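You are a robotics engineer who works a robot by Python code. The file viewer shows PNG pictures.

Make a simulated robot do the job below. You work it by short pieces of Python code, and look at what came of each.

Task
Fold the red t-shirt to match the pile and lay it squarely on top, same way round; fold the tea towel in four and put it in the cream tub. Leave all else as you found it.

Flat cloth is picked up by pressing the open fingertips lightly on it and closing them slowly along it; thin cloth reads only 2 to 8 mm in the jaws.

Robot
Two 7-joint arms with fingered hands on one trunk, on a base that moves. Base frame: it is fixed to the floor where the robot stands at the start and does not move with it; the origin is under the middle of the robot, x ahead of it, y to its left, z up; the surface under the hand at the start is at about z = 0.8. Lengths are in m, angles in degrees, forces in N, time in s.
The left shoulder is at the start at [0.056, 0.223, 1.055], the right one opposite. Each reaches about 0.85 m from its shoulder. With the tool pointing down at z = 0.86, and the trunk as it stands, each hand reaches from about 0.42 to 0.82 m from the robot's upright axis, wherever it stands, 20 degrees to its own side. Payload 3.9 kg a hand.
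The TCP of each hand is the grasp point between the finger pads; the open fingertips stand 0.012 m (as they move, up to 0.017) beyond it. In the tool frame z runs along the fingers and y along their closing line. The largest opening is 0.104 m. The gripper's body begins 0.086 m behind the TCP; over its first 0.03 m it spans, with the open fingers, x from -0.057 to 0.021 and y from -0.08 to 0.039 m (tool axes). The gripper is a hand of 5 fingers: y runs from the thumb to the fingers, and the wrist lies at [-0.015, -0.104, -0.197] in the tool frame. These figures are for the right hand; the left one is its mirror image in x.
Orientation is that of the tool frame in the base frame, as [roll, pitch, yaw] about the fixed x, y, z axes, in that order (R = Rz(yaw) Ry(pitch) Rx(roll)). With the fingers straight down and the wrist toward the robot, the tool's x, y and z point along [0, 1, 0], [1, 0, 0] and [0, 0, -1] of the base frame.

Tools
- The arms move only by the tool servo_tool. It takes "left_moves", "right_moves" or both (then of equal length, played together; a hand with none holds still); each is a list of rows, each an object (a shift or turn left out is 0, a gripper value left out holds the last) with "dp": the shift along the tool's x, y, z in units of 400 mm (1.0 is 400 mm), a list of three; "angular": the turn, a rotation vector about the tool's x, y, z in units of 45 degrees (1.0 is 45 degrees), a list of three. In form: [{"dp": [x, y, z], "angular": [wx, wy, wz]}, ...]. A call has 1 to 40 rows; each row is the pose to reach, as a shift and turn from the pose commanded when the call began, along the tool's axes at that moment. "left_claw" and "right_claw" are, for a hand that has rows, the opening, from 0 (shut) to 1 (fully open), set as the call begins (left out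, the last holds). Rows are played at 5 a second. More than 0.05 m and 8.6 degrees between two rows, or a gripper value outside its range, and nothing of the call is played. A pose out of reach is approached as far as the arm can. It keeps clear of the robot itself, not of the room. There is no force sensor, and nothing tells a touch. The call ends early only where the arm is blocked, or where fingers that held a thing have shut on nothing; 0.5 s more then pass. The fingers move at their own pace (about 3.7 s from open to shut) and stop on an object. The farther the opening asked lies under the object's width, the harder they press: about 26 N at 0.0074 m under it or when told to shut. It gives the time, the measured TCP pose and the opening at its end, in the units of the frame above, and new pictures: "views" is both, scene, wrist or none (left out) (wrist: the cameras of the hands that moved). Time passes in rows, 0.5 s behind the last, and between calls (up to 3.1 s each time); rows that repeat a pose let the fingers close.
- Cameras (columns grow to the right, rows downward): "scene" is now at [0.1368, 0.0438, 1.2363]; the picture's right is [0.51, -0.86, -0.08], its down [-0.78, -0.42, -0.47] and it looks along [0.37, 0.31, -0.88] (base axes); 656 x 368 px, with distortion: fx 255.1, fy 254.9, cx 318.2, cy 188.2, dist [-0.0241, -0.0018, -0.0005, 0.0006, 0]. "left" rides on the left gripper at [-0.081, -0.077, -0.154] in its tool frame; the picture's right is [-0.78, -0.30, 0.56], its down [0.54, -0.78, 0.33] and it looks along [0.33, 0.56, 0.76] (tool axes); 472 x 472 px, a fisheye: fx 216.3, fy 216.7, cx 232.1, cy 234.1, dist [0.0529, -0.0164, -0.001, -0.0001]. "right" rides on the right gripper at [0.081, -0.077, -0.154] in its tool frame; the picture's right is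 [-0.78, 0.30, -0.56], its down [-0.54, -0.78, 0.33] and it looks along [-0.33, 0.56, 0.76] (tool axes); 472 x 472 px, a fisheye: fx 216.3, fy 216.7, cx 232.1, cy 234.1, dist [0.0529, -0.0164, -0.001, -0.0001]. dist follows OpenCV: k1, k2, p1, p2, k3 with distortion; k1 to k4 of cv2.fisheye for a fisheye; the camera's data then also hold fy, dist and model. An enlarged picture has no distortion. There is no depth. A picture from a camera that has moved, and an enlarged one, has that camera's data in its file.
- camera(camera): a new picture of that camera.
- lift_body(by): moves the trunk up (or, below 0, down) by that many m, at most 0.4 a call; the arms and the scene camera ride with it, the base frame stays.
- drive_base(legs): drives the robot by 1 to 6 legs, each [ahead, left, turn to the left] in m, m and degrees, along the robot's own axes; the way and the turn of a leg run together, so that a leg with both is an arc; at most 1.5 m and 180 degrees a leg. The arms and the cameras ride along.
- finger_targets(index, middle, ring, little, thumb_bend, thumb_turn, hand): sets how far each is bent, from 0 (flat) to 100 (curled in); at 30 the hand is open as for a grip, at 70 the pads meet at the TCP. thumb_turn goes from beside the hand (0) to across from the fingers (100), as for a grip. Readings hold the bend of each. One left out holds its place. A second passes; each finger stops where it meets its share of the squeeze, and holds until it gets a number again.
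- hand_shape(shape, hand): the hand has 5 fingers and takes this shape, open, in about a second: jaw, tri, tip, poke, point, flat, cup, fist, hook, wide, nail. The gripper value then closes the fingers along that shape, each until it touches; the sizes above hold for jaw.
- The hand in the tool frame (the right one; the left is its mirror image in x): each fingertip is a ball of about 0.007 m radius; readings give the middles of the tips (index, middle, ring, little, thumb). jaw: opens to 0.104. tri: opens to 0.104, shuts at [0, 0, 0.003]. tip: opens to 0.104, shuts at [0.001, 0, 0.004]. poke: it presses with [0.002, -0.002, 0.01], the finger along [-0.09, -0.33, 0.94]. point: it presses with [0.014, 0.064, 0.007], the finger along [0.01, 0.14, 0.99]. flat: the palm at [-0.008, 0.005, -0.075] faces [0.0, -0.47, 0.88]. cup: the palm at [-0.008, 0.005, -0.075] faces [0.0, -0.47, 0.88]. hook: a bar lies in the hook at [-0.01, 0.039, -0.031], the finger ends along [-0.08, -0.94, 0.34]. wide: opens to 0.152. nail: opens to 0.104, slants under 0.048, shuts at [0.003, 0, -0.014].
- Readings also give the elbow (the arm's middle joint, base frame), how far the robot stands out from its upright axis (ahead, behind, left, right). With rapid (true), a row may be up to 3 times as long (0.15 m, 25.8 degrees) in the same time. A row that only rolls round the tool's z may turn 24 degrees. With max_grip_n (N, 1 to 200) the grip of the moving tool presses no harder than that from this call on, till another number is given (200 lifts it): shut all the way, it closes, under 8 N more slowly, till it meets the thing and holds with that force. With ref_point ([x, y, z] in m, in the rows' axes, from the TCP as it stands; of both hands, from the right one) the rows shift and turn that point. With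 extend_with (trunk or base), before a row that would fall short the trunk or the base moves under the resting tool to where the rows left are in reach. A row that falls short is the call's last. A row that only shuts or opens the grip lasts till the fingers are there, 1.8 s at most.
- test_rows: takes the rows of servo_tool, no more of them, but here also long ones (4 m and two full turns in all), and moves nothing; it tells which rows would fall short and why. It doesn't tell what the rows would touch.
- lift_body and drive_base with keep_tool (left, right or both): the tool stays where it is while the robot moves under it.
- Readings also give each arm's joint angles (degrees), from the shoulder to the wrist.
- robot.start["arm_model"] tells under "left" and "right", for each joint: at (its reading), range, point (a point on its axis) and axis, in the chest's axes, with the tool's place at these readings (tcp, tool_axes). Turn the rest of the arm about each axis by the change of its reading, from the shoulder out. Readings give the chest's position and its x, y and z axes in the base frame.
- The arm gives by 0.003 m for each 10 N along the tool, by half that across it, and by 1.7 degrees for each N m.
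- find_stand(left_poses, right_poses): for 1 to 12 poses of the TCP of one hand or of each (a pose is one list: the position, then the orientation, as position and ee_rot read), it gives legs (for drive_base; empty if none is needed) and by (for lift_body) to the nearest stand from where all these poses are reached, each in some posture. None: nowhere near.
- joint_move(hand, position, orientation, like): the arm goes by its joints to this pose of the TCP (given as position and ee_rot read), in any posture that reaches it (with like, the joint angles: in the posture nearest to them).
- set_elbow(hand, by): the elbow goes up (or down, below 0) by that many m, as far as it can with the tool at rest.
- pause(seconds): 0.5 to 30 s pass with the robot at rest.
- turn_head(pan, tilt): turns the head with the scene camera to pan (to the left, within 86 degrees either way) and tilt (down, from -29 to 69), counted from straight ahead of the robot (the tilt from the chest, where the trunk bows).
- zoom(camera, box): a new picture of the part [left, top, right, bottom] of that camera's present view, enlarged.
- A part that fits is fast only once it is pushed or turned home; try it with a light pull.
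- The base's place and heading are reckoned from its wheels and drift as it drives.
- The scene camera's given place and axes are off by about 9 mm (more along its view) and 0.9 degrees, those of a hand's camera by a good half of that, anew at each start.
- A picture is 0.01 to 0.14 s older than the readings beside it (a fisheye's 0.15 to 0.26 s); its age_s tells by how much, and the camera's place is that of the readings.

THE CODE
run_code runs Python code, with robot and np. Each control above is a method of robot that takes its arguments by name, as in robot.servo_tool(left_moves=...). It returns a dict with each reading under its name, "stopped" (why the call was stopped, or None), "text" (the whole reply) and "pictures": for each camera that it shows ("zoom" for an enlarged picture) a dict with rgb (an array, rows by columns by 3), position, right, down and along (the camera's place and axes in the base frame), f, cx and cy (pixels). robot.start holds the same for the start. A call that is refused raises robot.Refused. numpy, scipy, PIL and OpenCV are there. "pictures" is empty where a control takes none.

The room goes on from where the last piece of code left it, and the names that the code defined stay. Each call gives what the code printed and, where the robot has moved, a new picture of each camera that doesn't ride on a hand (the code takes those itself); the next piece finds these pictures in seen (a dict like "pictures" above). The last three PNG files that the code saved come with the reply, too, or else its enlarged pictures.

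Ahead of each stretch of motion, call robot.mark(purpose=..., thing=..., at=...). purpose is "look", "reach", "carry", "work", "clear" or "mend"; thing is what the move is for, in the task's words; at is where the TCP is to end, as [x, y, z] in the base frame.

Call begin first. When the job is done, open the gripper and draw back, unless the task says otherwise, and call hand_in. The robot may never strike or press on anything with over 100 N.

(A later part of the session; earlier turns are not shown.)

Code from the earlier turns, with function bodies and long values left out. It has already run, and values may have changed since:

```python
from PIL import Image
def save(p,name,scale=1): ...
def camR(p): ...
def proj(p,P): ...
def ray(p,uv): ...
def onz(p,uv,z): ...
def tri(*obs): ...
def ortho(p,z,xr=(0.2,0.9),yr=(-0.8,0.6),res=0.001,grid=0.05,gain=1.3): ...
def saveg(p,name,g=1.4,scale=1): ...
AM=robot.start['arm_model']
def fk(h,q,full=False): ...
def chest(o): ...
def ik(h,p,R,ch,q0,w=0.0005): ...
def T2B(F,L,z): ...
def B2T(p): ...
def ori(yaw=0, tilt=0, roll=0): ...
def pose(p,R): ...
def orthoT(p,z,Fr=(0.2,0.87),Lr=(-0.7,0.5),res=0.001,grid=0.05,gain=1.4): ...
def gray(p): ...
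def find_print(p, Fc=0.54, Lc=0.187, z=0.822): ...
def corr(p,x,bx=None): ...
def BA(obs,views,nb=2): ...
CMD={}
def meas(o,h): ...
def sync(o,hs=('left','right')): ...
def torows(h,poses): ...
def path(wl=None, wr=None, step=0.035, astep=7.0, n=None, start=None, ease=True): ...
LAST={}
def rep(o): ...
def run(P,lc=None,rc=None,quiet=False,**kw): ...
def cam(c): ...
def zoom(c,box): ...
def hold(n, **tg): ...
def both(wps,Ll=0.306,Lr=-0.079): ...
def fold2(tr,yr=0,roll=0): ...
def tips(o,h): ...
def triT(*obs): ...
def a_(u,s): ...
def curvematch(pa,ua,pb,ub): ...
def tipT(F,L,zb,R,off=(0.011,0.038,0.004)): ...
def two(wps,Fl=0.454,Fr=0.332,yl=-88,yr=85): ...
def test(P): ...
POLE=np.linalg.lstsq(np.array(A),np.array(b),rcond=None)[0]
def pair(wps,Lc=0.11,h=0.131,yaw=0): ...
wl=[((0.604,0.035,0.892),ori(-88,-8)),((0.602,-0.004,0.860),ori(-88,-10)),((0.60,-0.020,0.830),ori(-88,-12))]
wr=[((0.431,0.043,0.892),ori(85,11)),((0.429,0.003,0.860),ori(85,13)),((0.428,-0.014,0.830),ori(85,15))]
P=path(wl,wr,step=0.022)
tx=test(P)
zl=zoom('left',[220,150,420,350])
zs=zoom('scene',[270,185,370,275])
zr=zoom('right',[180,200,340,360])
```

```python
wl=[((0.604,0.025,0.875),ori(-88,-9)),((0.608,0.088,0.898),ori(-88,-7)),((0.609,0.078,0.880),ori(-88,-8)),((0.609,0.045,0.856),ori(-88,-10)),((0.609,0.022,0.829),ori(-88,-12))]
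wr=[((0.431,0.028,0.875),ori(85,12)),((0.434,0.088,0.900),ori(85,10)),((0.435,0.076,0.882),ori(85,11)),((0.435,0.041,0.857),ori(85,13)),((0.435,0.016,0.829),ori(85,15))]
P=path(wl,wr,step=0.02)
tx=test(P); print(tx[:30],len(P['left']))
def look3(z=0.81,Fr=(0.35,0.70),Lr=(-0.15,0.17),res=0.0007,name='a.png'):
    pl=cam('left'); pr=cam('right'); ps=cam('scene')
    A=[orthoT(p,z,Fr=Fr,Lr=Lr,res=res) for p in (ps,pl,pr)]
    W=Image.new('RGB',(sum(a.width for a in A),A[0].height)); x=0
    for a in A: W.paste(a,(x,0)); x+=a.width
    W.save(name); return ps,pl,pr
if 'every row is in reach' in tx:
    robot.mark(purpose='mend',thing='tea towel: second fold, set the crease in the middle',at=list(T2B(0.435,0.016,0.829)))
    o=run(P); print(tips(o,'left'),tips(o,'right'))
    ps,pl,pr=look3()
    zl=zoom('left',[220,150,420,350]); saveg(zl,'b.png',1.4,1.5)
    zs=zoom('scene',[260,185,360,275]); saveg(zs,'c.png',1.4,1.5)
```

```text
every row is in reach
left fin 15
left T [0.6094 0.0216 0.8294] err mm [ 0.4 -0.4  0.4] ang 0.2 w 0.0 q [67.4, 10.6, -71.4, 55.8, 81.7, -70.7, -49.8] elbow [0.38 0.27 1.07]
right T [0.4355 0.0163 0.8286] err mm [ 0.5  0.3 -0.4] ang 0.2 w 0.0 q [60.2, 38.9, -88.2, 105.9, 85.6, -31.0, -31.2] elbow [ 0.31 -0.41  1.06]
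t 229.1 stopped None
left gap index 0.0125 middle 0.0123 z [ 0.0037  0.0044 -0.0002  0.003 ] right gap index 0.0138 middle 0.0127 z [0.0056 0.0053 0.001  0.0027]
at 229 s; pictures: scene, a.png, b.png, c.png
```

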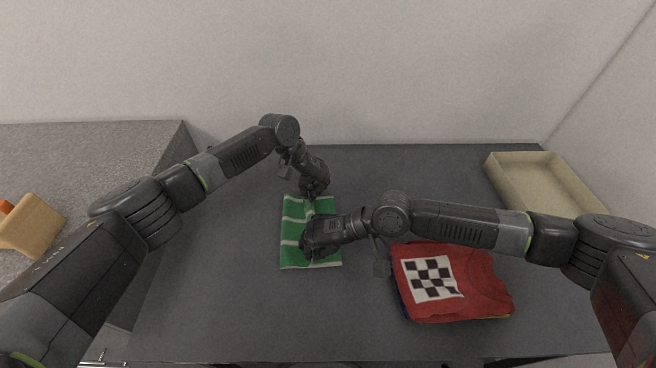

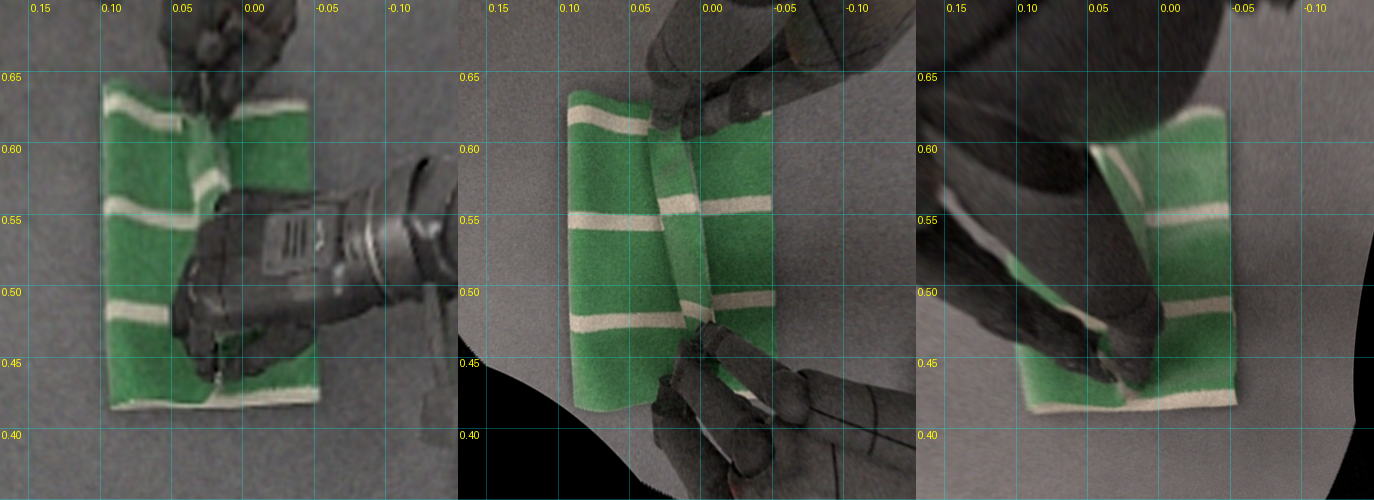

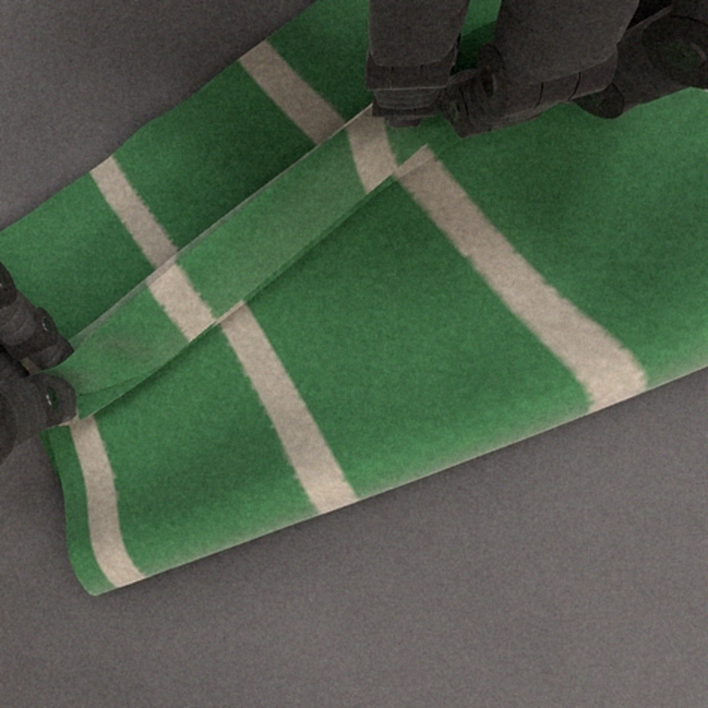

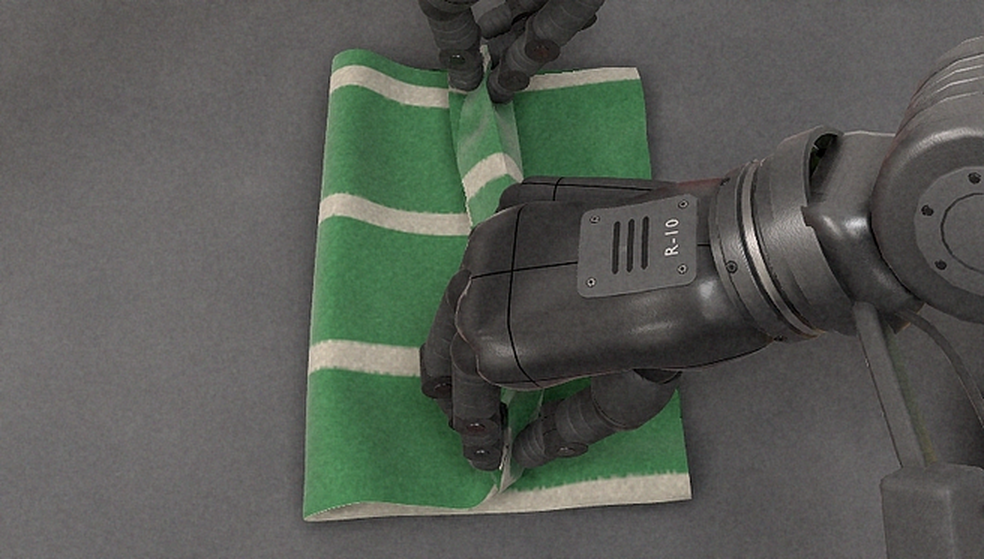

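```python
wl=[((0.609,0.006,0.828),ori(-88,-4))]
wr=[((0.435,0.001,0.828),ori(85,6))]
P=path(wl,wr,n=8,ease=False)
tx=test(P); print(tx[:30],len(P['left']))
if 'every row is in reach' in tx:
    robot.mark(purpose='clear',thing='tea towel: let go of the second fold',at=list(T2B(0.435,0.001,0.828)))
    o=run(P,lc=0.5,rc=0.5); print(tips(o,'left'),tips(o,'right'))
    ps,pl,pr=look3()
    zl=zoom('left',[200,150,420,370]); saveg(zl,'b.png',1.4,1.5)
    zs=zoom('scene',[260,185,360,275]); saveg(zs,'c.png',1.4,1.5)
```

```text
every row is in reach
left fin 8
left T [0.6095 0.0056 0.8279] err mm [ 0.5 -0.4 -0.1] ang 0.3 w 0.0522 q [65.0, 11.8, -68.9, 56.5, 86.1, -66.1, -53.6] elbow [0.38 0.28 1.06]
right T [0.4346 0.0016 0.8276] err mm [-0.4  0.6 -0.4] ang 0.2 w 0.0518 q [64.5, 37.5, -90.3, 107.0, 79.1, -39.3, -21.2] elbow [ 0.33 -0.4   1.07]
t 231.5 stopped None
left gap index 0.0679 middle 0.0672 z [0.0042 0.0043 0.0001 0.003 ] right gap index 0.0690 middle 0.0690 z [0.0046 0.0041 0.0001 0.0028]
at 232 s; pictures: scene, a.png, b.png, c.png
```

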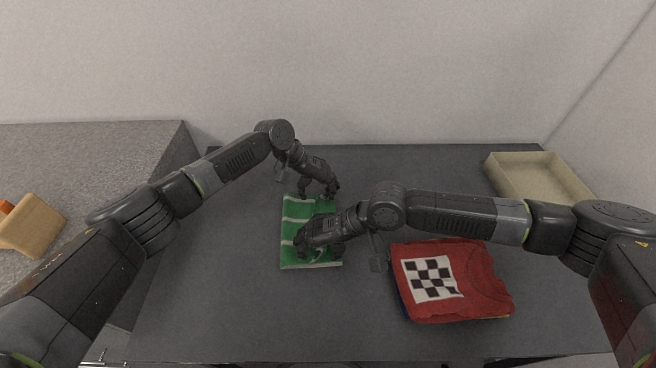

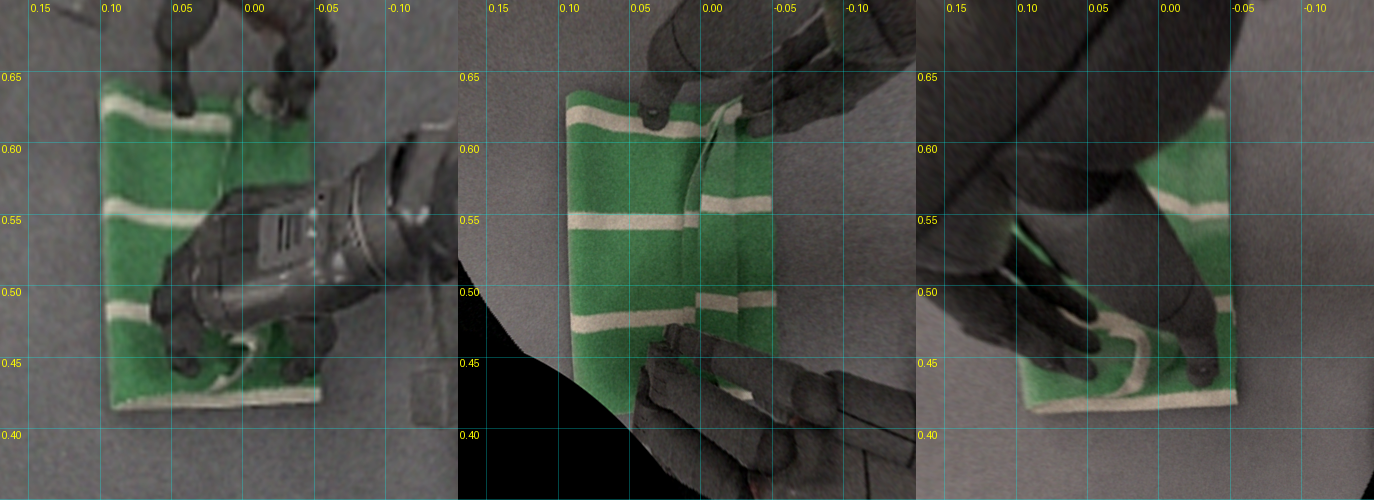

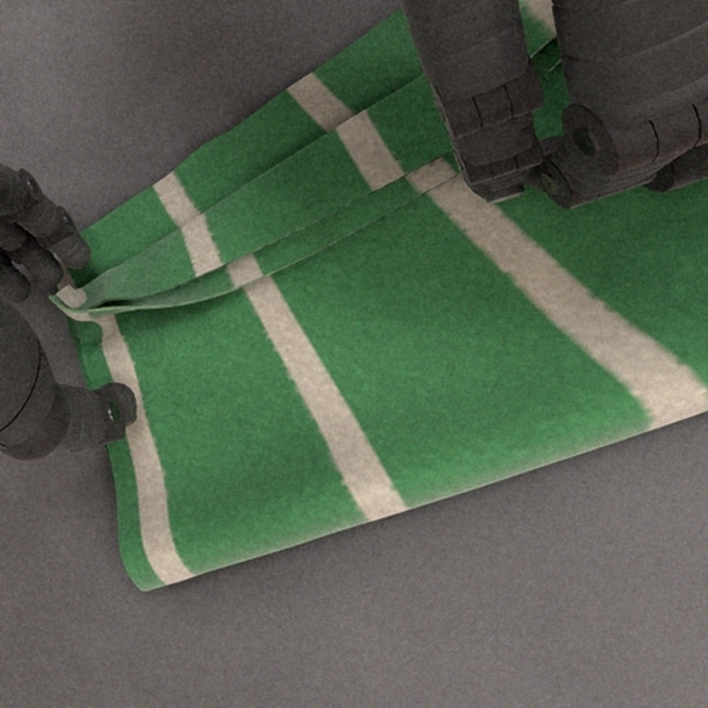

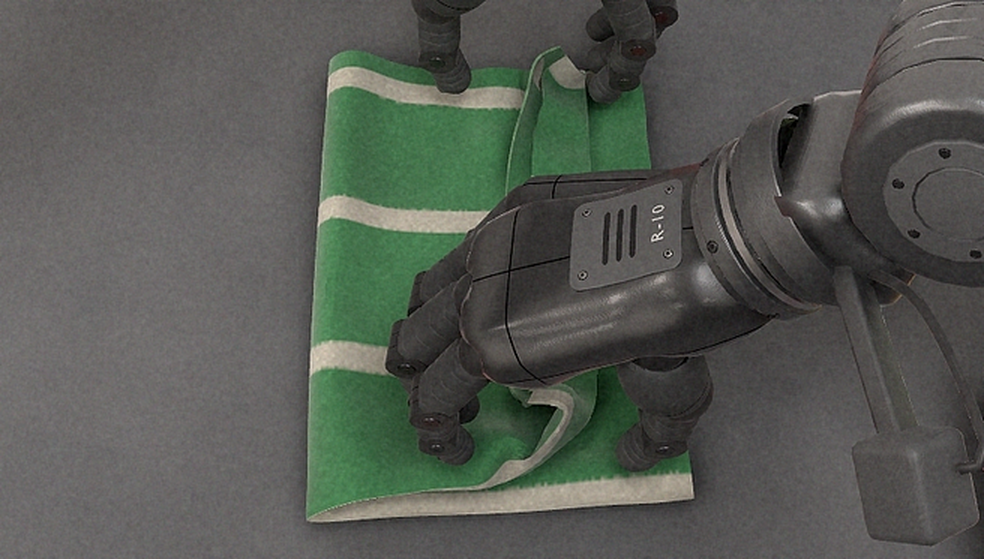

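```python
wl=[((0.603,-0.010,0.8235),ori(-88,0)),((0.597,-0.05,0.825),ori(-88,3)),((0.597,-0.088,0.826),ori(-88,4)),((0.597,-0.10,0.865),ori(-88,4))]
wr=[((0.440,-0.012,0.825),ori(85,0)),((0.445,-0.05,0.827),ori(85,-3)),((0.445,-0.084,0.828),ori(85,-5)),((0.445,-0.088,0.868),ori(85,-5))]
P=path(wl,wr,step=0.012)
tx=test(P); print(tx[:400],len(P['left']))
if 'every row is in reach' in tx:
    robot.mark(purpose='work',thing='tea towel: brush the hem flat',at=list(T2B(0.445,-0.088,0.868)))
    o=run(P)
    ps,pl,pr=look3()
    zl=zoom('left',[220,180,460,420]); saveg(zl,'b.png',1.4,1.5)
    zs=zoom('scene',[260,185,360,275]); saveg(zs,'c.png',1.4,1.5)
```

```text
every row is in reach
left fingertips at the last pose, as now bent (base frame): [[0.606, -0.035, 0.863], [0.623, -0.031, 0.863], [0.64, -0.029, 0.867], [0.654, -0.027, 0.879], [0.599, 0.032, 0.859]]
right fingertips at the last pose, as now bent (base frame): [[0.445, 0.018, 0.861], [0.462, 0.02, 0.861], [0.478, 0.022, 0.865], [0.492, 0.026, 0.876], [0.456, -0.049, 0.867]] 15
left T [ 0.5973 -0.101   0.8649] err mm [ 0.3 -1.  -0.1] ang 0.1 w 0.0522 q [66.1, 2.2, -67.2, 53.8, 87.0, -61.7, -49.5] elbow [0.38 0.22 1.06]
right T [ 0.4447 -0.0883  0.8673] err mm [-0.3 -0.3 -0.7] ang 0.3 w 0.0518 q [73.2, 46.8, -90.1, 111.8, 85.8, -52.1, -24.0] elbow [ 0.31 -0.44  1.12]
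t 234.9 stopped None
at 235 s; pictures: scene, a.png, b.png, c.png
```

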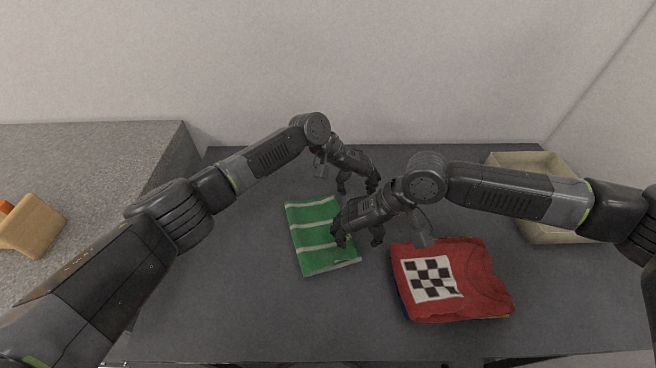

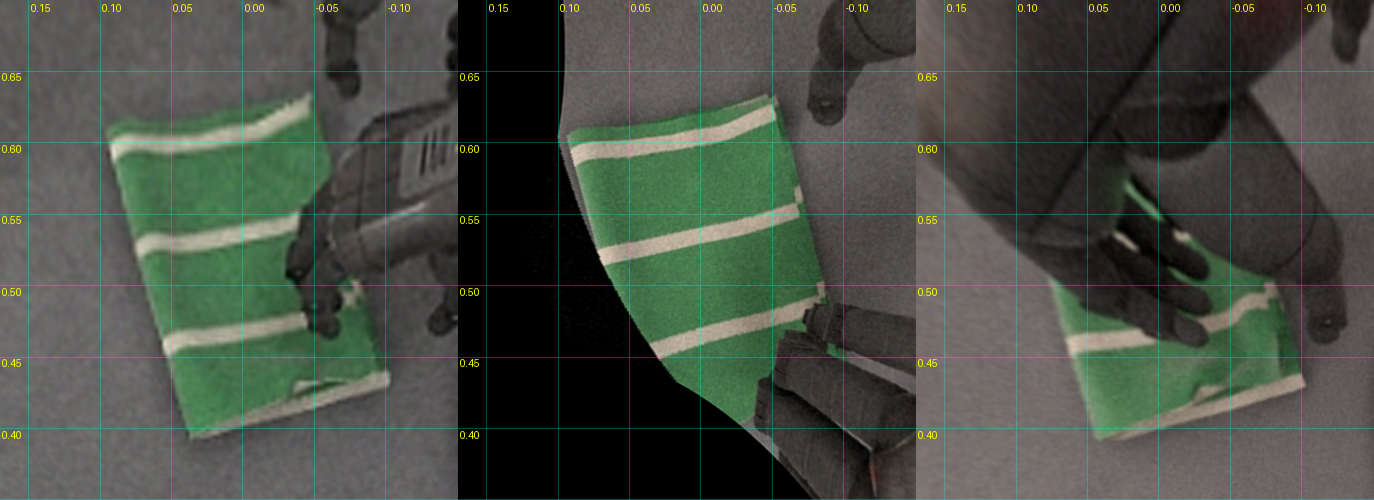

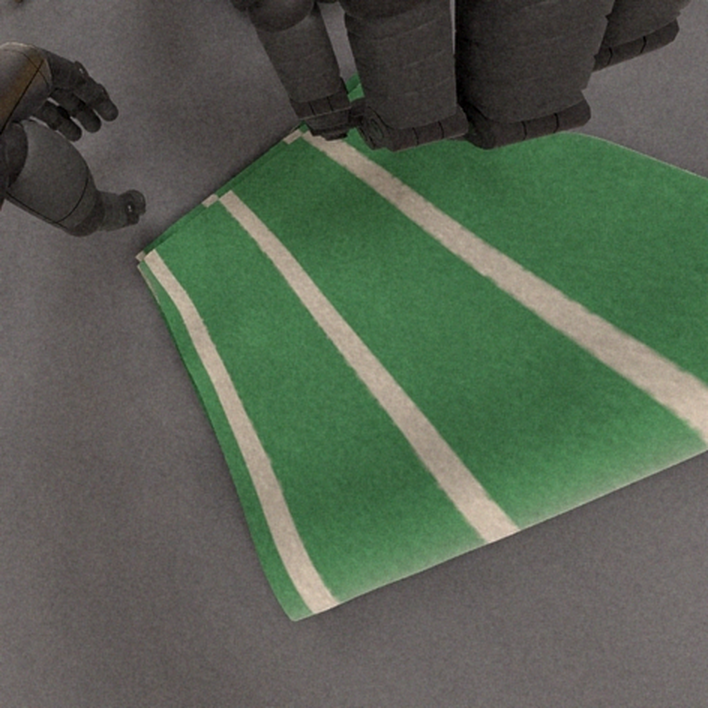

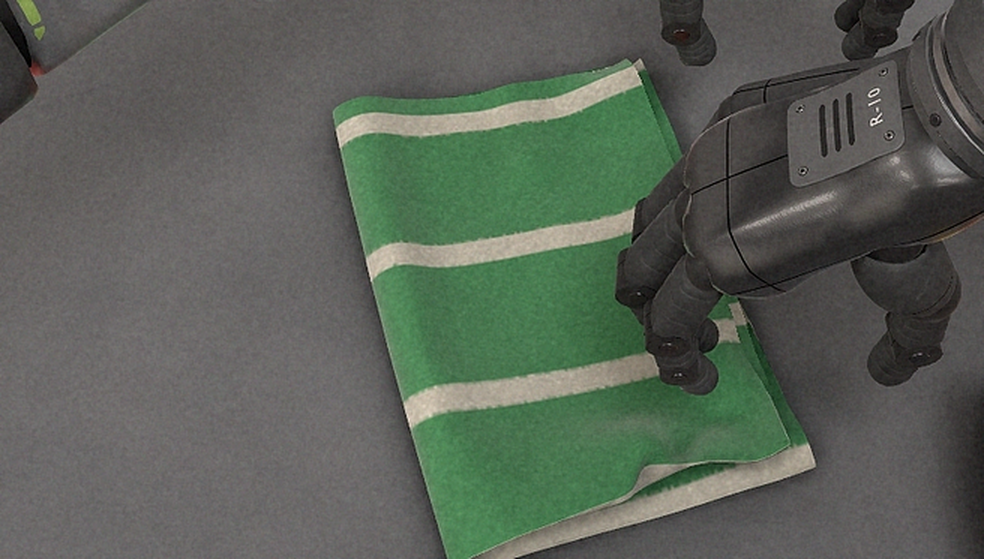

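```python
ps=cam('scene')
zt=zoom('scene',[470,135,650,265]); saveg(zt,'a.png',1.3,1.5)
zs=zoom('scene',[285,225,375,290]); saveg(zs,'b.png',1.4,1.5)
zr=zoom('right',[130,120,290,280]); saveg(zr,'c.png',1.3,1.5)
print(zt['rgb'].shape,zs['rgb'].shape,zr['rgb'].shape)
```

```text
(373, 656, 3) (373, 656, 3) (472, 472, 3)
at 235 s; pictures: a.png, b.png, c.png
```

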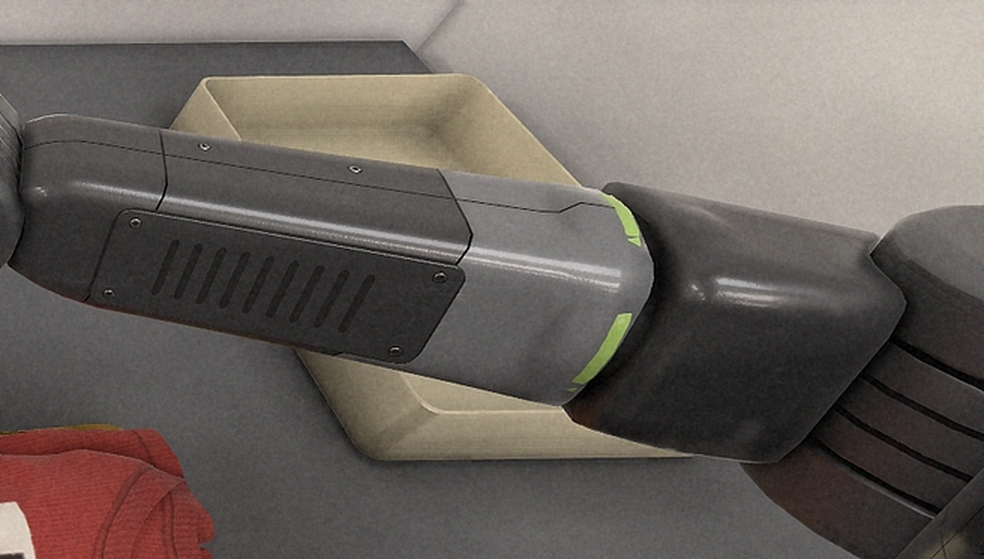

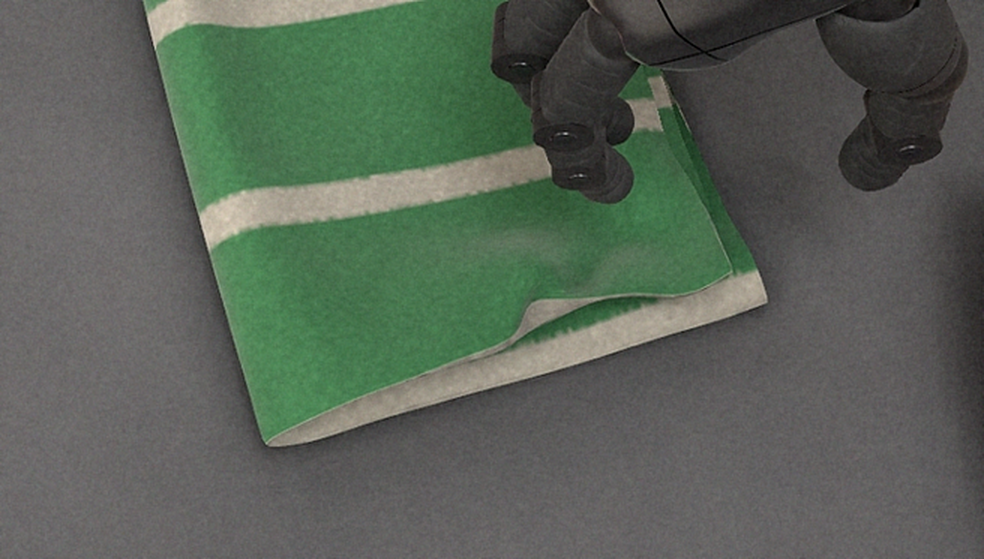

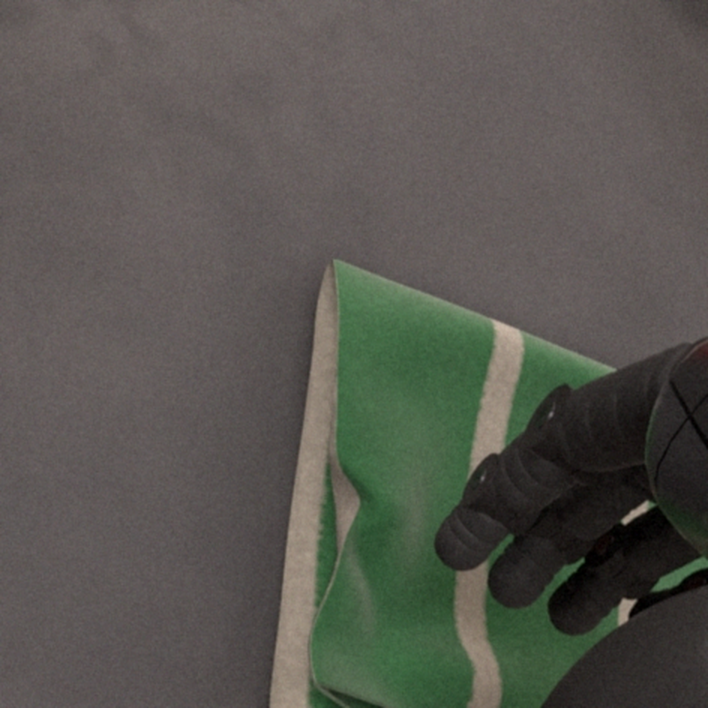

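```python
print('near edge',[B2T(onz(zs,a_(u,1.5),0.806)).round(4) for u in [(268,443),(400,413),(520,378),(650,338),(767,301)]])
print('fold edge',[B2T(onz(zs,a_(u,1.5),0.81)).round(4) for u in [(268,443),(208,245),(155,45)]])
print('left corner tri',triT((zs,a_((268,443),1.5)),(zr,a_((334,261),1.5))))
for z in (0.86,0.865,0.87):
    print(z,[B2T(onz(zt,a_(u,1.5),z)).round(3) for u in [(207,78),(470,75),(580,186),(425,409),(560,411),(402,373),(240,140)]])
print('base',[B2T(onz(zt,a_(u,1.5),0.803)).round(3) for u in [(362,457),(690,457),(296,350)]])
print(POLE)
print(LAST['o']['text'][:1500])
```

```text
near edge [array([0.395 , 0.0351, 0.806 ]), array([ 4.025e-01, -6.000e-04,  8.060e-01]), array([ 0.4116, -0.0337,  0.806 ]), array([ 0.4224, -0.0705,  0.806 ]), array([ 0.4325, -0.1044,  0.806 ])]
fold edge [array([0.3934, 0.0349, 0.81  ]), array([0.451 , 0.0531, 0.81  ]), array([0.5172, 0.0718, 0.81  ])]
left corner tri (array([0.391, 0.035, 0.818]), array([0.0007, 0.0007]))
0.86 [array([ 0.75 , -0.541,  0.86 ]), array([ 0.748, -0.737,  0.86 ]), array([ 0.635, -0.74 ,  0.86 ]), array([ 0.467, -0.533,  0.86 ]), array([ 0.463, -0.609,  0.86 ]), array([ 0.491, -0.535,  0.86 ]), array([ 0.685, -0.534,  0.86 ])]
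0.865 [array([ 0.745, -0.536,  0.865]), array([ 0.743, -0.73 ,  0.865]), array([ 0.63 , -0.733,  0.865]), array([ 0.464, -0.528,  0.865]), array([ 0.461, -0.603,  0.865]), array([ 0.488, -0.529,  0.865]), array([ 0.68 , -0.529,  0.865])]
0.87 [array([ 0.739, -0.531,  0.87 ]), array([ 0.737, -0.723,  0.87 ]), array([ 0.626, -0.726,  0.87 ]), array([ 0.461, -0.523,  0.87 ]), array([ 0.458, -0.597,  0.87 ]), array([ 0.485, -0.524,  0.87 ]), array([ 0.675, -0.524,  0.87 ])]
base [array([ 0.467, -0.533,  0.803]), array([ 0.462, -0.732,  0.803]), array([ 0.545, -0.534,  0.803])]
[ 0.0159723  -0.56428502]
t: 234.9
left_position: [0.6058, -0.001, 0.8649]
left_ee_rot: [176.1, 0.0, 11.5]
left_gripper_width: 0.0522
left_shape: jaw
left_bend: [50.0, 50.0, 50.0, 50.0, 50.0, 100.0]
left_fingertips: [[-0.0055, 0.0334, 0.0042], [0.0112, 0.0327, 0.0043], [0.0277, 0.0333, 0.0001], [0.0417, 0.0355, -0.0121], [-0.0004, -0.0345, 0.003]]
left_joint angles: [66.1, 2.2, -67.2, 53.8, 87.0, -61.7, -49.5]
left_elbow: [0.342, 0.284, 1.062]
right_position: [0.4532, -0.0137, 0.8673]
right_ee_rot: [-175.3, 0.0, -175.4]
right_gripper_width: 0.0518
right_shape: jaw
right_bend: [50.0, 50.0, 50.0, 50.0, 50.0, 100.0]
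right_fingertips: [[0.0057, 0.0331, 0.0046], [-0.0112, 0.0331, 0.0041], [-0.0271, 0.0342, 0.0001], [-0.0422, 0.0361, -0.0117], [0.0007, -0.0359, 0.0028]]
right_joint angles: [73.2, 46.8, -90.1, 111.8, 85.8, -52.1, -24.0]
right_elbow: [0.381, -0.384, 1.12]
left joints allow a turn about the tool's z of: [20.0, -100.0]
right joints allow a turn about the tool's z of: [160.0, -100.0]
trunk travel left (down, up): [-0.31, 0.082]
robot x, y, heading: [0.0657, 0.0139, 9.5]
stands out: [0.6, 0.36, 0.3, 0.51]
chest position: [0.0452, 0.0124, 1.1955]
chest axes: [[0.9856, 0.1667, -0.0272], [-0.1668, 0.986, 0.0012], [0.0271, 0.0034, 0.9996]]
head pan, tilt: [0.0, 47.9]
at 235 s; pictures: none, as the robot has not moved
```

```python
wl=[((0.575,0.02,0.93),ori(-70,8)),((0.51,0.18,0.98),ori(-40,12)),((0.49,0.215,0.99),ori(-32,14)),((0.48,0.22,0.99),ori(-30,15))]
wr=[((0.438,-0.06,0.872),ori(58,-1)),((0.4323,-0.032,0.856),ori(24,5)),((0.4323,-0.029,0.832),ori(15.3,7)),((0.4323,-0.029,0.812),ori(15.3,7))]
P=path(wl,wr,step=0.03)
# slow the last 2 cm
tx=test(P); print(tx[:500],len(P['left']))
print([B2T(p[0]).round(3)[2] for p in P['right']])
st={'left':CMD['left'],'right':(T2B(0.4323,-0.029,0.812),ori(15.3,7))}
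def chk(h,PP,q0,o):
    ch=chest(o); q=np.array(q0,float)
    for p,R in PP:
        q,e,a=ik(h,p,R,ch,q)
        T,A,J=fk(h,q,True); el=B2T(ch[0]+ch[1]@J[3])
        print(B2T(p).round(3),q.round(0),round(e*1000,1),round(a,1),'elbow',el.round(2),'pole',np.linalg.norm(el[:2]-POLE).round(2))
    return q
print(np.array(AM['right']['range']).T)
q=chk('right',P['right'][::3]+[P['right'][-1]],LAST['o']['right_joint angles'],LAST['o'])
wr2=[((0.45,-0.025,0.87),ori(15,10)),((0.50,-0.012,0.96),ori(12,12)),((0.55,-0.05,1.04),ori(8,15)),((0.62,-0.35,1.06),ori(2,22)),((0.70,-0.62,1.06),ori(-1,28)),((0.715,-0.634,0.985),ori(-1,28)),((0.66,-0.634,0.92),ori(-1,22)),((0.59,-0.634,0.86),ori(-1,15)),((0.54,-0.634,0.822),ori(-1,8))]
P2=path(None,wr2,start=st)
q=chk('right',P2['right'][::3]+[P2['right'][-1]],q,LAST['o'])
```

```text
every row is in reach
left fingertips at the last pose, as now bent (base frame): [[0.466, 0.278, 0.995], [0.472, 0.294, 0.995], [0.478, 0.31, 0.999], [0.482, 0.323, 1.011], [0.407, 0.307, 0.979]]
right fingertips at the last pose, as now bent (base frame): [[0.459, 0.062, 0.812], [0.466, 0.047, 0.812], [0.473, 0.032, 0.816], [0.48, 0.019, 0.828], [0.4, 0.028, 0.804]] 16
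[np.float64(0.869), np.float64(0.87), np.float64(0.871), np.float64(0.872), np.float64(0.872), np.float64(0.872), np.float64(0.872), np.float64(0.87), np.float64(0.869), np.float64(0.866), np.float64(0.863), np.float64(0.859), np.float64(0.854), np.float64(0.838), np.float64(0.822), np.float64(0.812)]
[[ -66.  -23. -147.    2. -164. -115. -172.]
 [ 170.  147.  147.  144.  164.  115.  172.]]
[ 0.444 -0.085  0.869] [ 59.  45. -73. 113.  78. -62. -21.] 0.0 0.0 elbow [ 0.3  -0.44  1.07] pole 0.31
[ 0.44  -0.069  0.872] [ 56.  45. -72. 119.  64. -60.   2.] 0.0 0.0 elbow [ 0.29 -0.44  1.06] pole 0.3
[ 0.437 -0.054  0.872] [ 54.  44. -73. 124.  47. -62.  26.] 0.0 0.0 elbow [ 0.29 -0.43  1.05] pole 0.3
[ 0.434 -0.041  0.866] [ 51.  40. -75. 128.  30. -70.  47.] 0.0 0.0 elbow [ 0.29 -0.42  1.03] pole 0.31
[ 0.432 -0.031  0.854] [ 47.  35. -78. 128.  15. -80.  64.] 0.0 0.0 elbow [ 0.29 -0.39  1.  ] pole 0.32
[ 0.432 -0.029  0.812] [ 28.  29. -66. 124.  -0. -81.  58.] 0.0 0.0 elbow [ 0.23 -0.36  0.93] pole 0.29
[ 0.432 -0.029  0.812] [ 20.  25. -58. 124.  -3. -81.  49.] 0.0 0.0 elbow [ 0.19 -0.34  0.91] pole 0.28
[ 0.436 -0.028  0.827] [ 18.  23. -54. 125.  -3. -83.  45.] 0.0 0.0 elbow [ 0.19 -0.33  0.9 ] pole 0.29
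[ 0.472 -0.018  0.913] [ 37.  22. -58. 128.   6. -94.  52.] 0.0 0.0 elbow [ 0.27 -0.33  0.95] pole 0.35
[ 0.52  -0.02   0.997] [ 55.  22. -58. 123.  19. -99.  58.] 0.0 0.0 elbow [ 0.34 -0.32  1.02] pole 0.41
[ 0.56  -0.068  1.044] [ 72.  34. -66. 122.  32. -91.  66.] 0.0 0.0 elbow [ 0.36 -0.39  1.11] pole 0.38
[ 0.582 -0.151  1.053] [ 78.  49. -71. 122.  37. -78.  66.] 0.0 0.0 elbow [ 0.31 -0.45  1.15] pole 0.31
[ 0.6   -0.254  1.058] [ 74.  64. -66. 119.  42. -64.  56.] 0.0 0.0 elbow [ 0.24 -0.51  1.15] pole 0.23
[ 0.621 -0.354  1.06 ] [ 62.  72. -53. 110.  49. -52.  42.] 0.0 0.0 elbow [ 0.19 -0.53  1.15] pole 0.18
[ 0.648 -0.459  1.06 ] [ 53.  73. -41.  93.  63. -43.  19.] 0.0 0.0 elbow [ 0.18 -0.53  1.14] pole 0.17
[ 0.676 -0.562  1.06 ] [ 54.  67. -32.  68.  79. -42. -12.] 0.0 0.0 elbow [ 0.21 -0.52  1.12] pole 0.2
[ 0.701 -0.621  1.06 ] [ 61.  56. -21.  46.  79. -48. -34.] 0.0 0.0 elbow [ 0.26 -0.49  1.12] pole 0.26
[ 0.71  -0.634  0.969] [ 61.  46.  -6.  28.  74. -46. -55.] 0.0 0.0 elbow [ 0.29 -0.45  1.1 ] pole 0.3
[ 0.639 -0.634  0.901] [ 38.  50.   4.  47.  71. -50. -44.] 0.0 0.0 elbow [ 0.23 -0.47  1.04] pole 0.23
[ 0.566 -0.634  0.842] [ 21.  52.   8.  57.  72. -52. -39.] 0.0 0.0 elbow [ 0.17 -0.48  1.01] pole 0.18
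[ 0.54  -0.634  0.822] [ 16.  54.   8.  59.  73. -52. -37.] 0.0 0.0 elbow [ 0.15 -0.49  1.01] pole 0.16
at 235 s; pictures: scene
```

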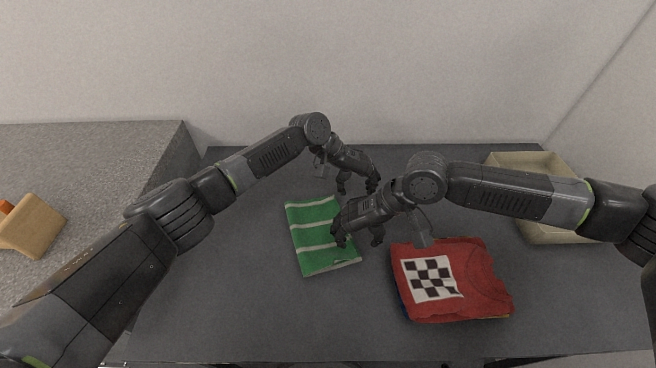

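```python
wl=[((0.575,0.02,0.93),ori(-70,8)),((0.51,0.18,0.98),ori(-40,12)),((0.48,0.22,0.99),ori(-30,15))]
wr=[((0.438,-0.06,0.874),ori(58,-1)),((0.4323,-0.033,0.862),ori(26,5)),((0.4323,-0.029,0.840),ori(15.3,7))]
P=path(wl,wr,step=0.03)
robot.mark(purpose='reach',thing='tea towel: near edge of the folded packet',at=list(T2B(0.4323,-0.029,0.812)))
o=run(P,rc=0.45); print(tips(o,'right'), o['right_fingertips'])
ps,pl,pr=look3()
saveg(pr,'b.png',1.3,2)
zs=zoom('scene',[270,185,400,300]); saveg(zs,'c.png',1.4,1.5)
```

```text
left T [0.4796 0.2189 0.9899] err mm [-0.4 -1.1 -0.1] ang 0.2 w 0.0522 q [47.6, 74.7, -50.7, 133.8, 53.8, -48.8, 33.7] elbow [0.17 0.54 1.13]
right T [ 0.4326 -0.0299  0.8396] err mm [ 0.3 -0.9 -0.4] ang 0.2 w 0.0464 q [50.4, 33.6, -85.6, 127.2, 8.8, -83.6, 75.6] elbow [ 0.3  -0.38  1.01]
t 239.2 stopped None
right gap index 0.0615 middle 0.0618 z [0.0043 0.0039 0.     0.0025] [[0.006, 0.0302, 0.0043], [-0.0109, 0.0305, 0.0039], [-0.0275, 0.0311, 0.0], [-0.0421, 0.033, -0.0122], [-0.0005, -0.0313, 0.0025]]
at 239 s; pictures: scene, a.png, b.png, c.png
```

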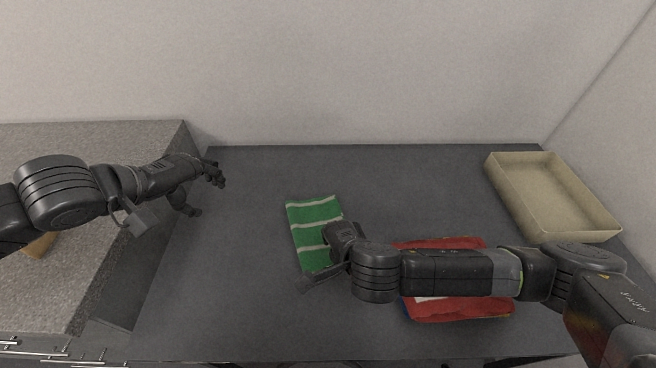

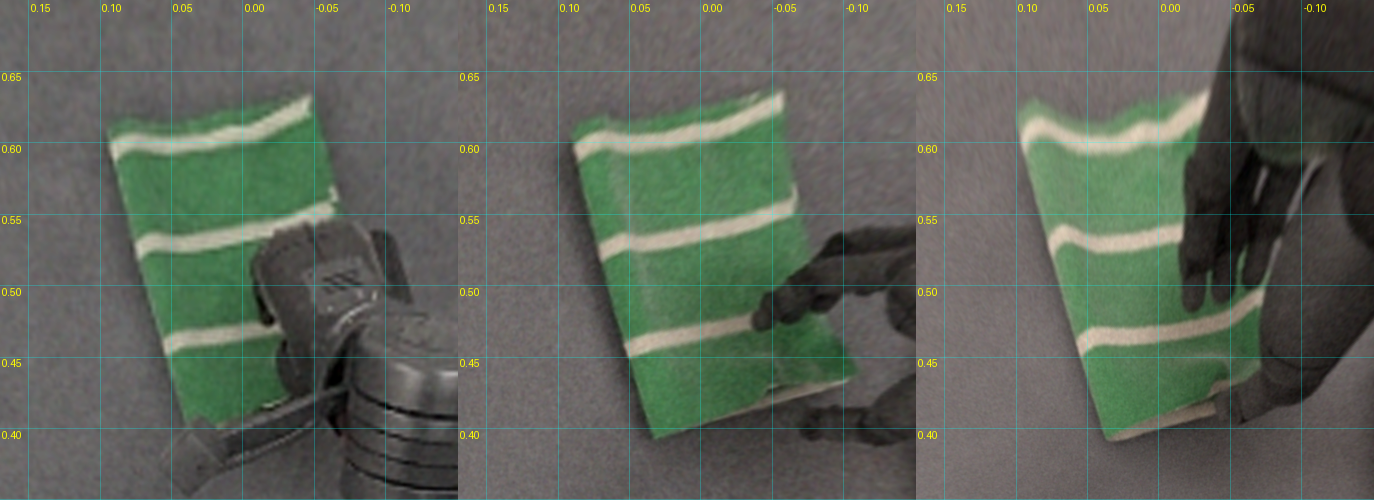

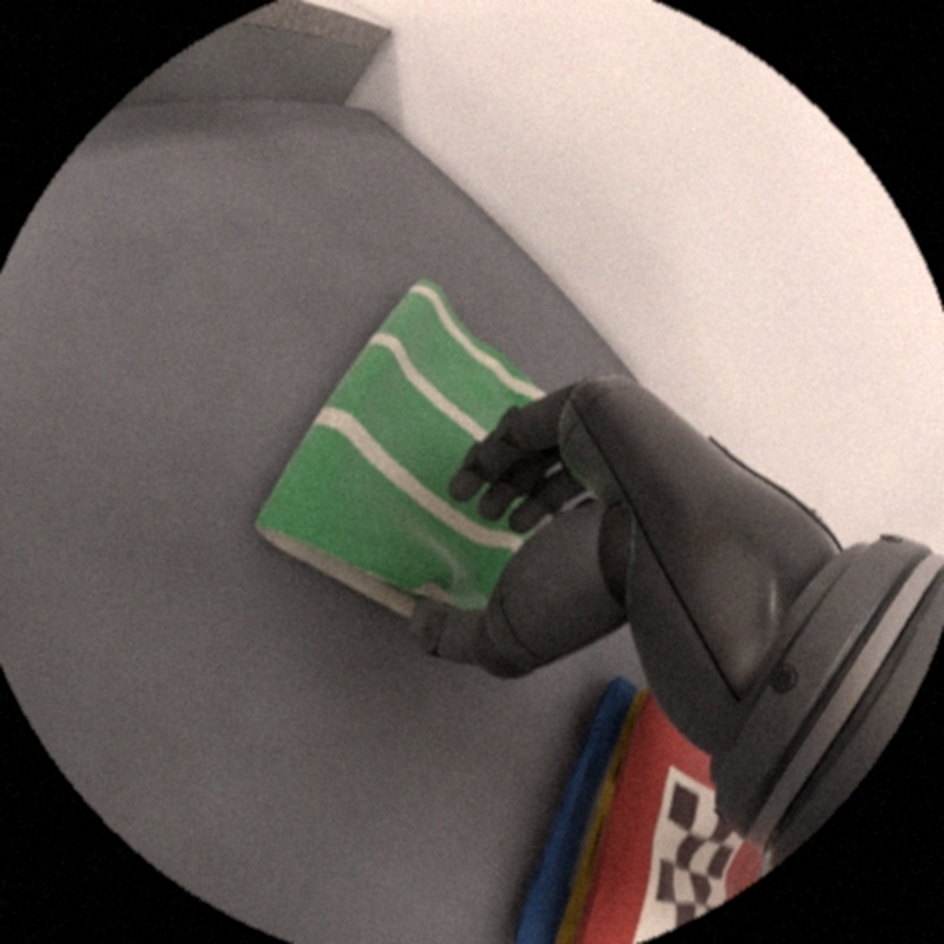

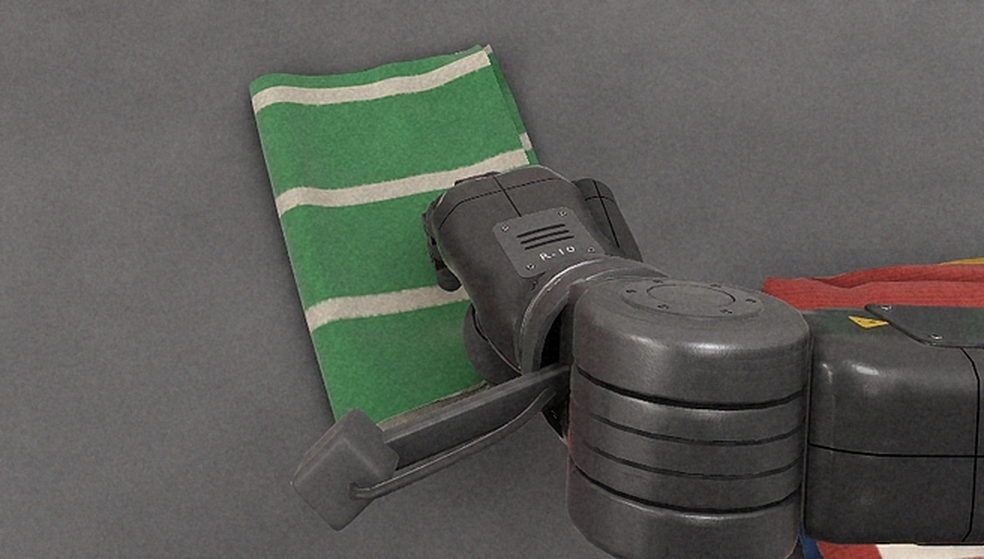

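```python
P=path(None,[((0.4333,-0.0285,0.8125),ori(15.3,7))],step=0.008)
o=run(P); print(o['right_fingertips'])
o=run(hold(9,right=(0.4333,-0.0285,0.8115)),rc=0.0); print(tips(o,'right'),o['right_fingertips'])
zr=zoom('right',[120,130,320,350]); saveg(zr,'b.png',1.3,1.5)
pl=cam('left'); saveg(pl,'c.png',1.3,2)
uv=proj(pl,T2B(0.47,-0.02,0.82)); print(uv)
zl=zoom('left',[uv[0]-60,uv[1]-60,uv[0]+60,uv[1]+60]); saveg(zl,'a.png',1.4,1.5)
```

```text
left T [0.4796 0.2191 0.9905] err mm [-0.4 -0.9  0.5] ang 0.2 w 0.0522 q [47.7, 74.7, -50.7, 133.7, 53.9, -48.8, 33.6] elbow [0.17 0.54 1.13]
right T [ 0.4335 -0.0283  0.8156] err mm [0.2 0.2 3.1] ang 0.2 w 0.0468 q [48.0, 33.3, -86.7, 123.9, 5.8, -80.2, 76.1] elbow [ 0.29 -0.38  1.  ]
t 240.6 stopped None
[[0.006, 0.0302, 0.0043], [-0.0109, 0.0305, 0.0039], [-0.0275, 0.0311, 0.0], [-0.0421, 0.033, -0.0122], [-0.0005, -0.0313, 0.0025]]
left T [0.4796 0.2194 0.9904] err mm [-0.4 -0.6  0.4] ang 0.2 w 0.0522 q [47.7, 74.7, -50.7, 133.7, 53.9, -48.8, 33.6] elbow [0.17 0.54 1.13]
right T [ 0.4334 -0.0274  0.815 ] err mm [0.1 1.1 3.5] ang 0.4 w 0.0 q [47.8, 33.3, -86.8, 123.9, 5.3, -80.1, 76.2] elbow [ 0.29 -0.38  1.  ]
t 244.4 stopped None
right gap index 0.0144 middle 0.0162 z [0.0042 0.0048 0.0012 0.004 ] [[0.0069, 0.0015, 0.0042], [-0.0129, 0.0033, 0.0048], [-0.0275, -0.0016, 0.0012], [-0.0434, 0.0013, -0.0123], [-0.001, -0.0129, 0.004]]
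[388.45981904 193.20961406]
at 244 s; pictures: scene, b.png, c.png, a.png
```

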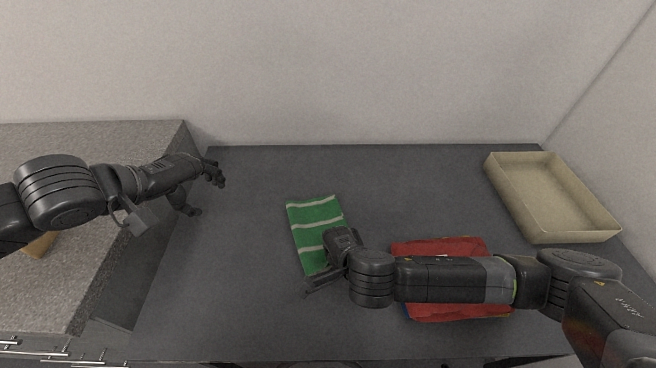

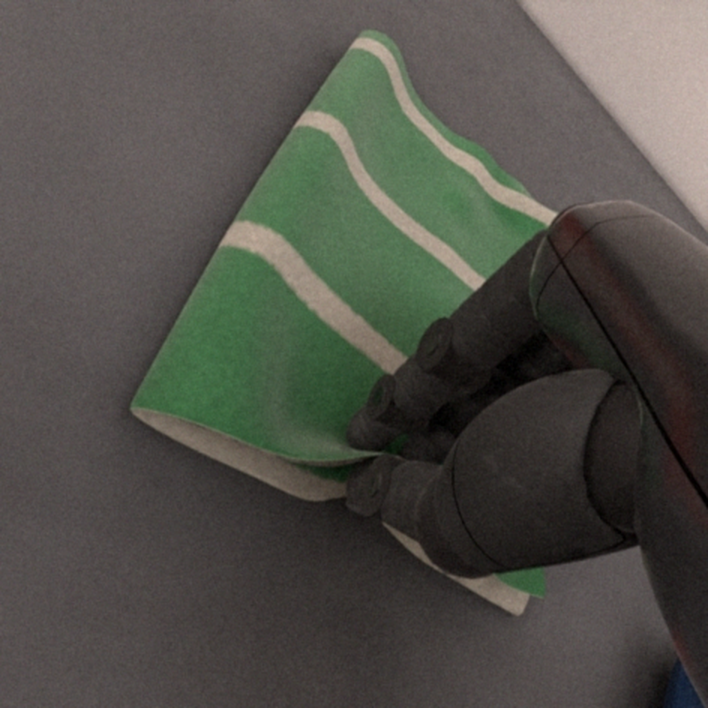

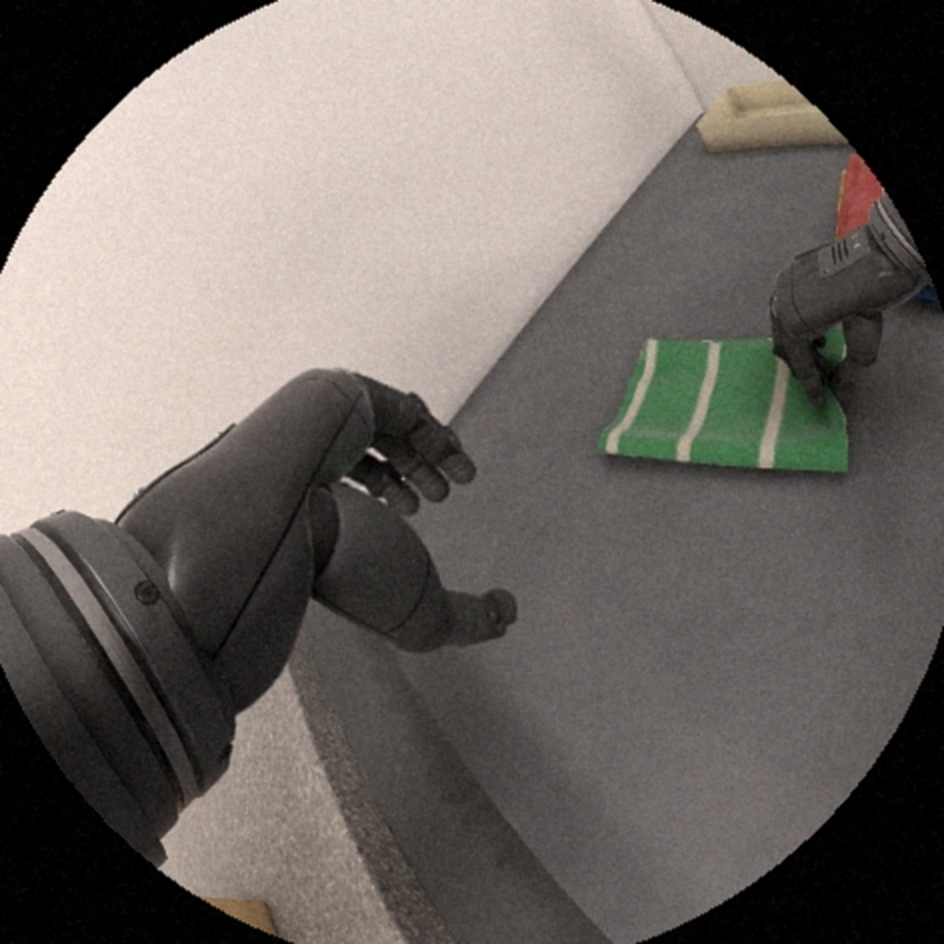

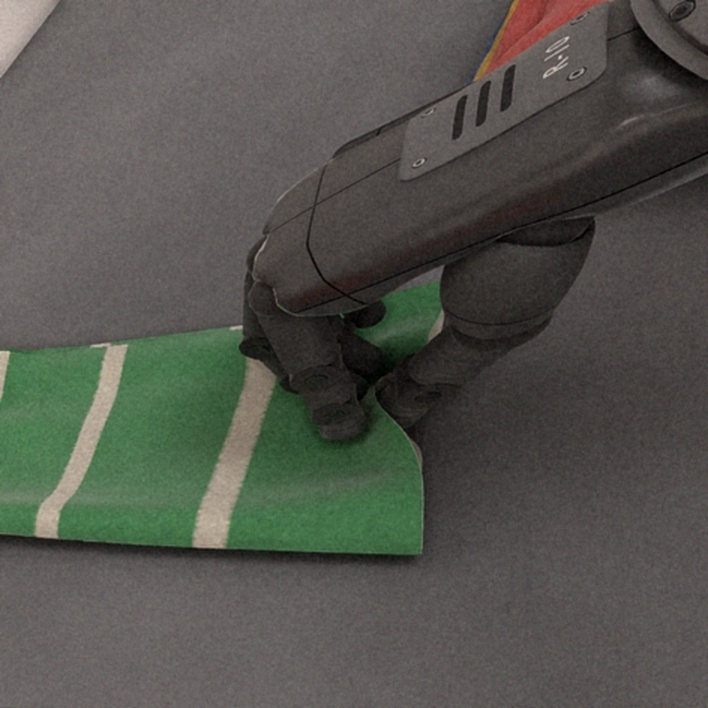

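```python
robot.mark(purpose='carry',thing='tea towel: into the cream tub',at=list(T2B(0.54,-0.634,0.822)))
P=path(None,[((0.436,-0.028,0.835),ori(15.3,7)),((0.452,-0.0235,0.875),ori(15,9))],step=0.015)
o=run(P); print(tips(o,'right'))
zr=zoom('right',[120,130,360,380]); saveg(zr,'b.png',1.3,1.5)
pl=cam('left'); 
uv=proj(pl,T2B(0.48,-0.02,0.84)); print(uv)
zl=zoom('left',[uv[0]-70,uv[1]-70,uv[0]+70,uv[1]+70]); saveg(zl,'a.png',1.4,1.5)
```

```text
left T [0.4804 0.2193 0.9901] err mm [ 0.4 -0.7  0.1] ang 0.2 w 0.0522 q [47.7, 74.7, -50.7, 133.8, 54.0, -48.8, 33.6] elbow [0.17 0.54 1.13]
right T [ 0.4519 -0.0236  0.8744] err mm [-0.1 -0.1 -0.6] ang 0.3 w 0.0 q [53.9, 32.5, -82.3, 127.9, 12.7, -85.5, 74.2] elbow [ 0.31 -0.38  1.02]
t 246.3 stopped None
right gap index 0.0135 middle 0.0150 z [0.0033 0.0048 0.0012 0.0035]
[381.59947735 183.8313817 ]
at 247 s; pictures: scene, b.png, a.png
```

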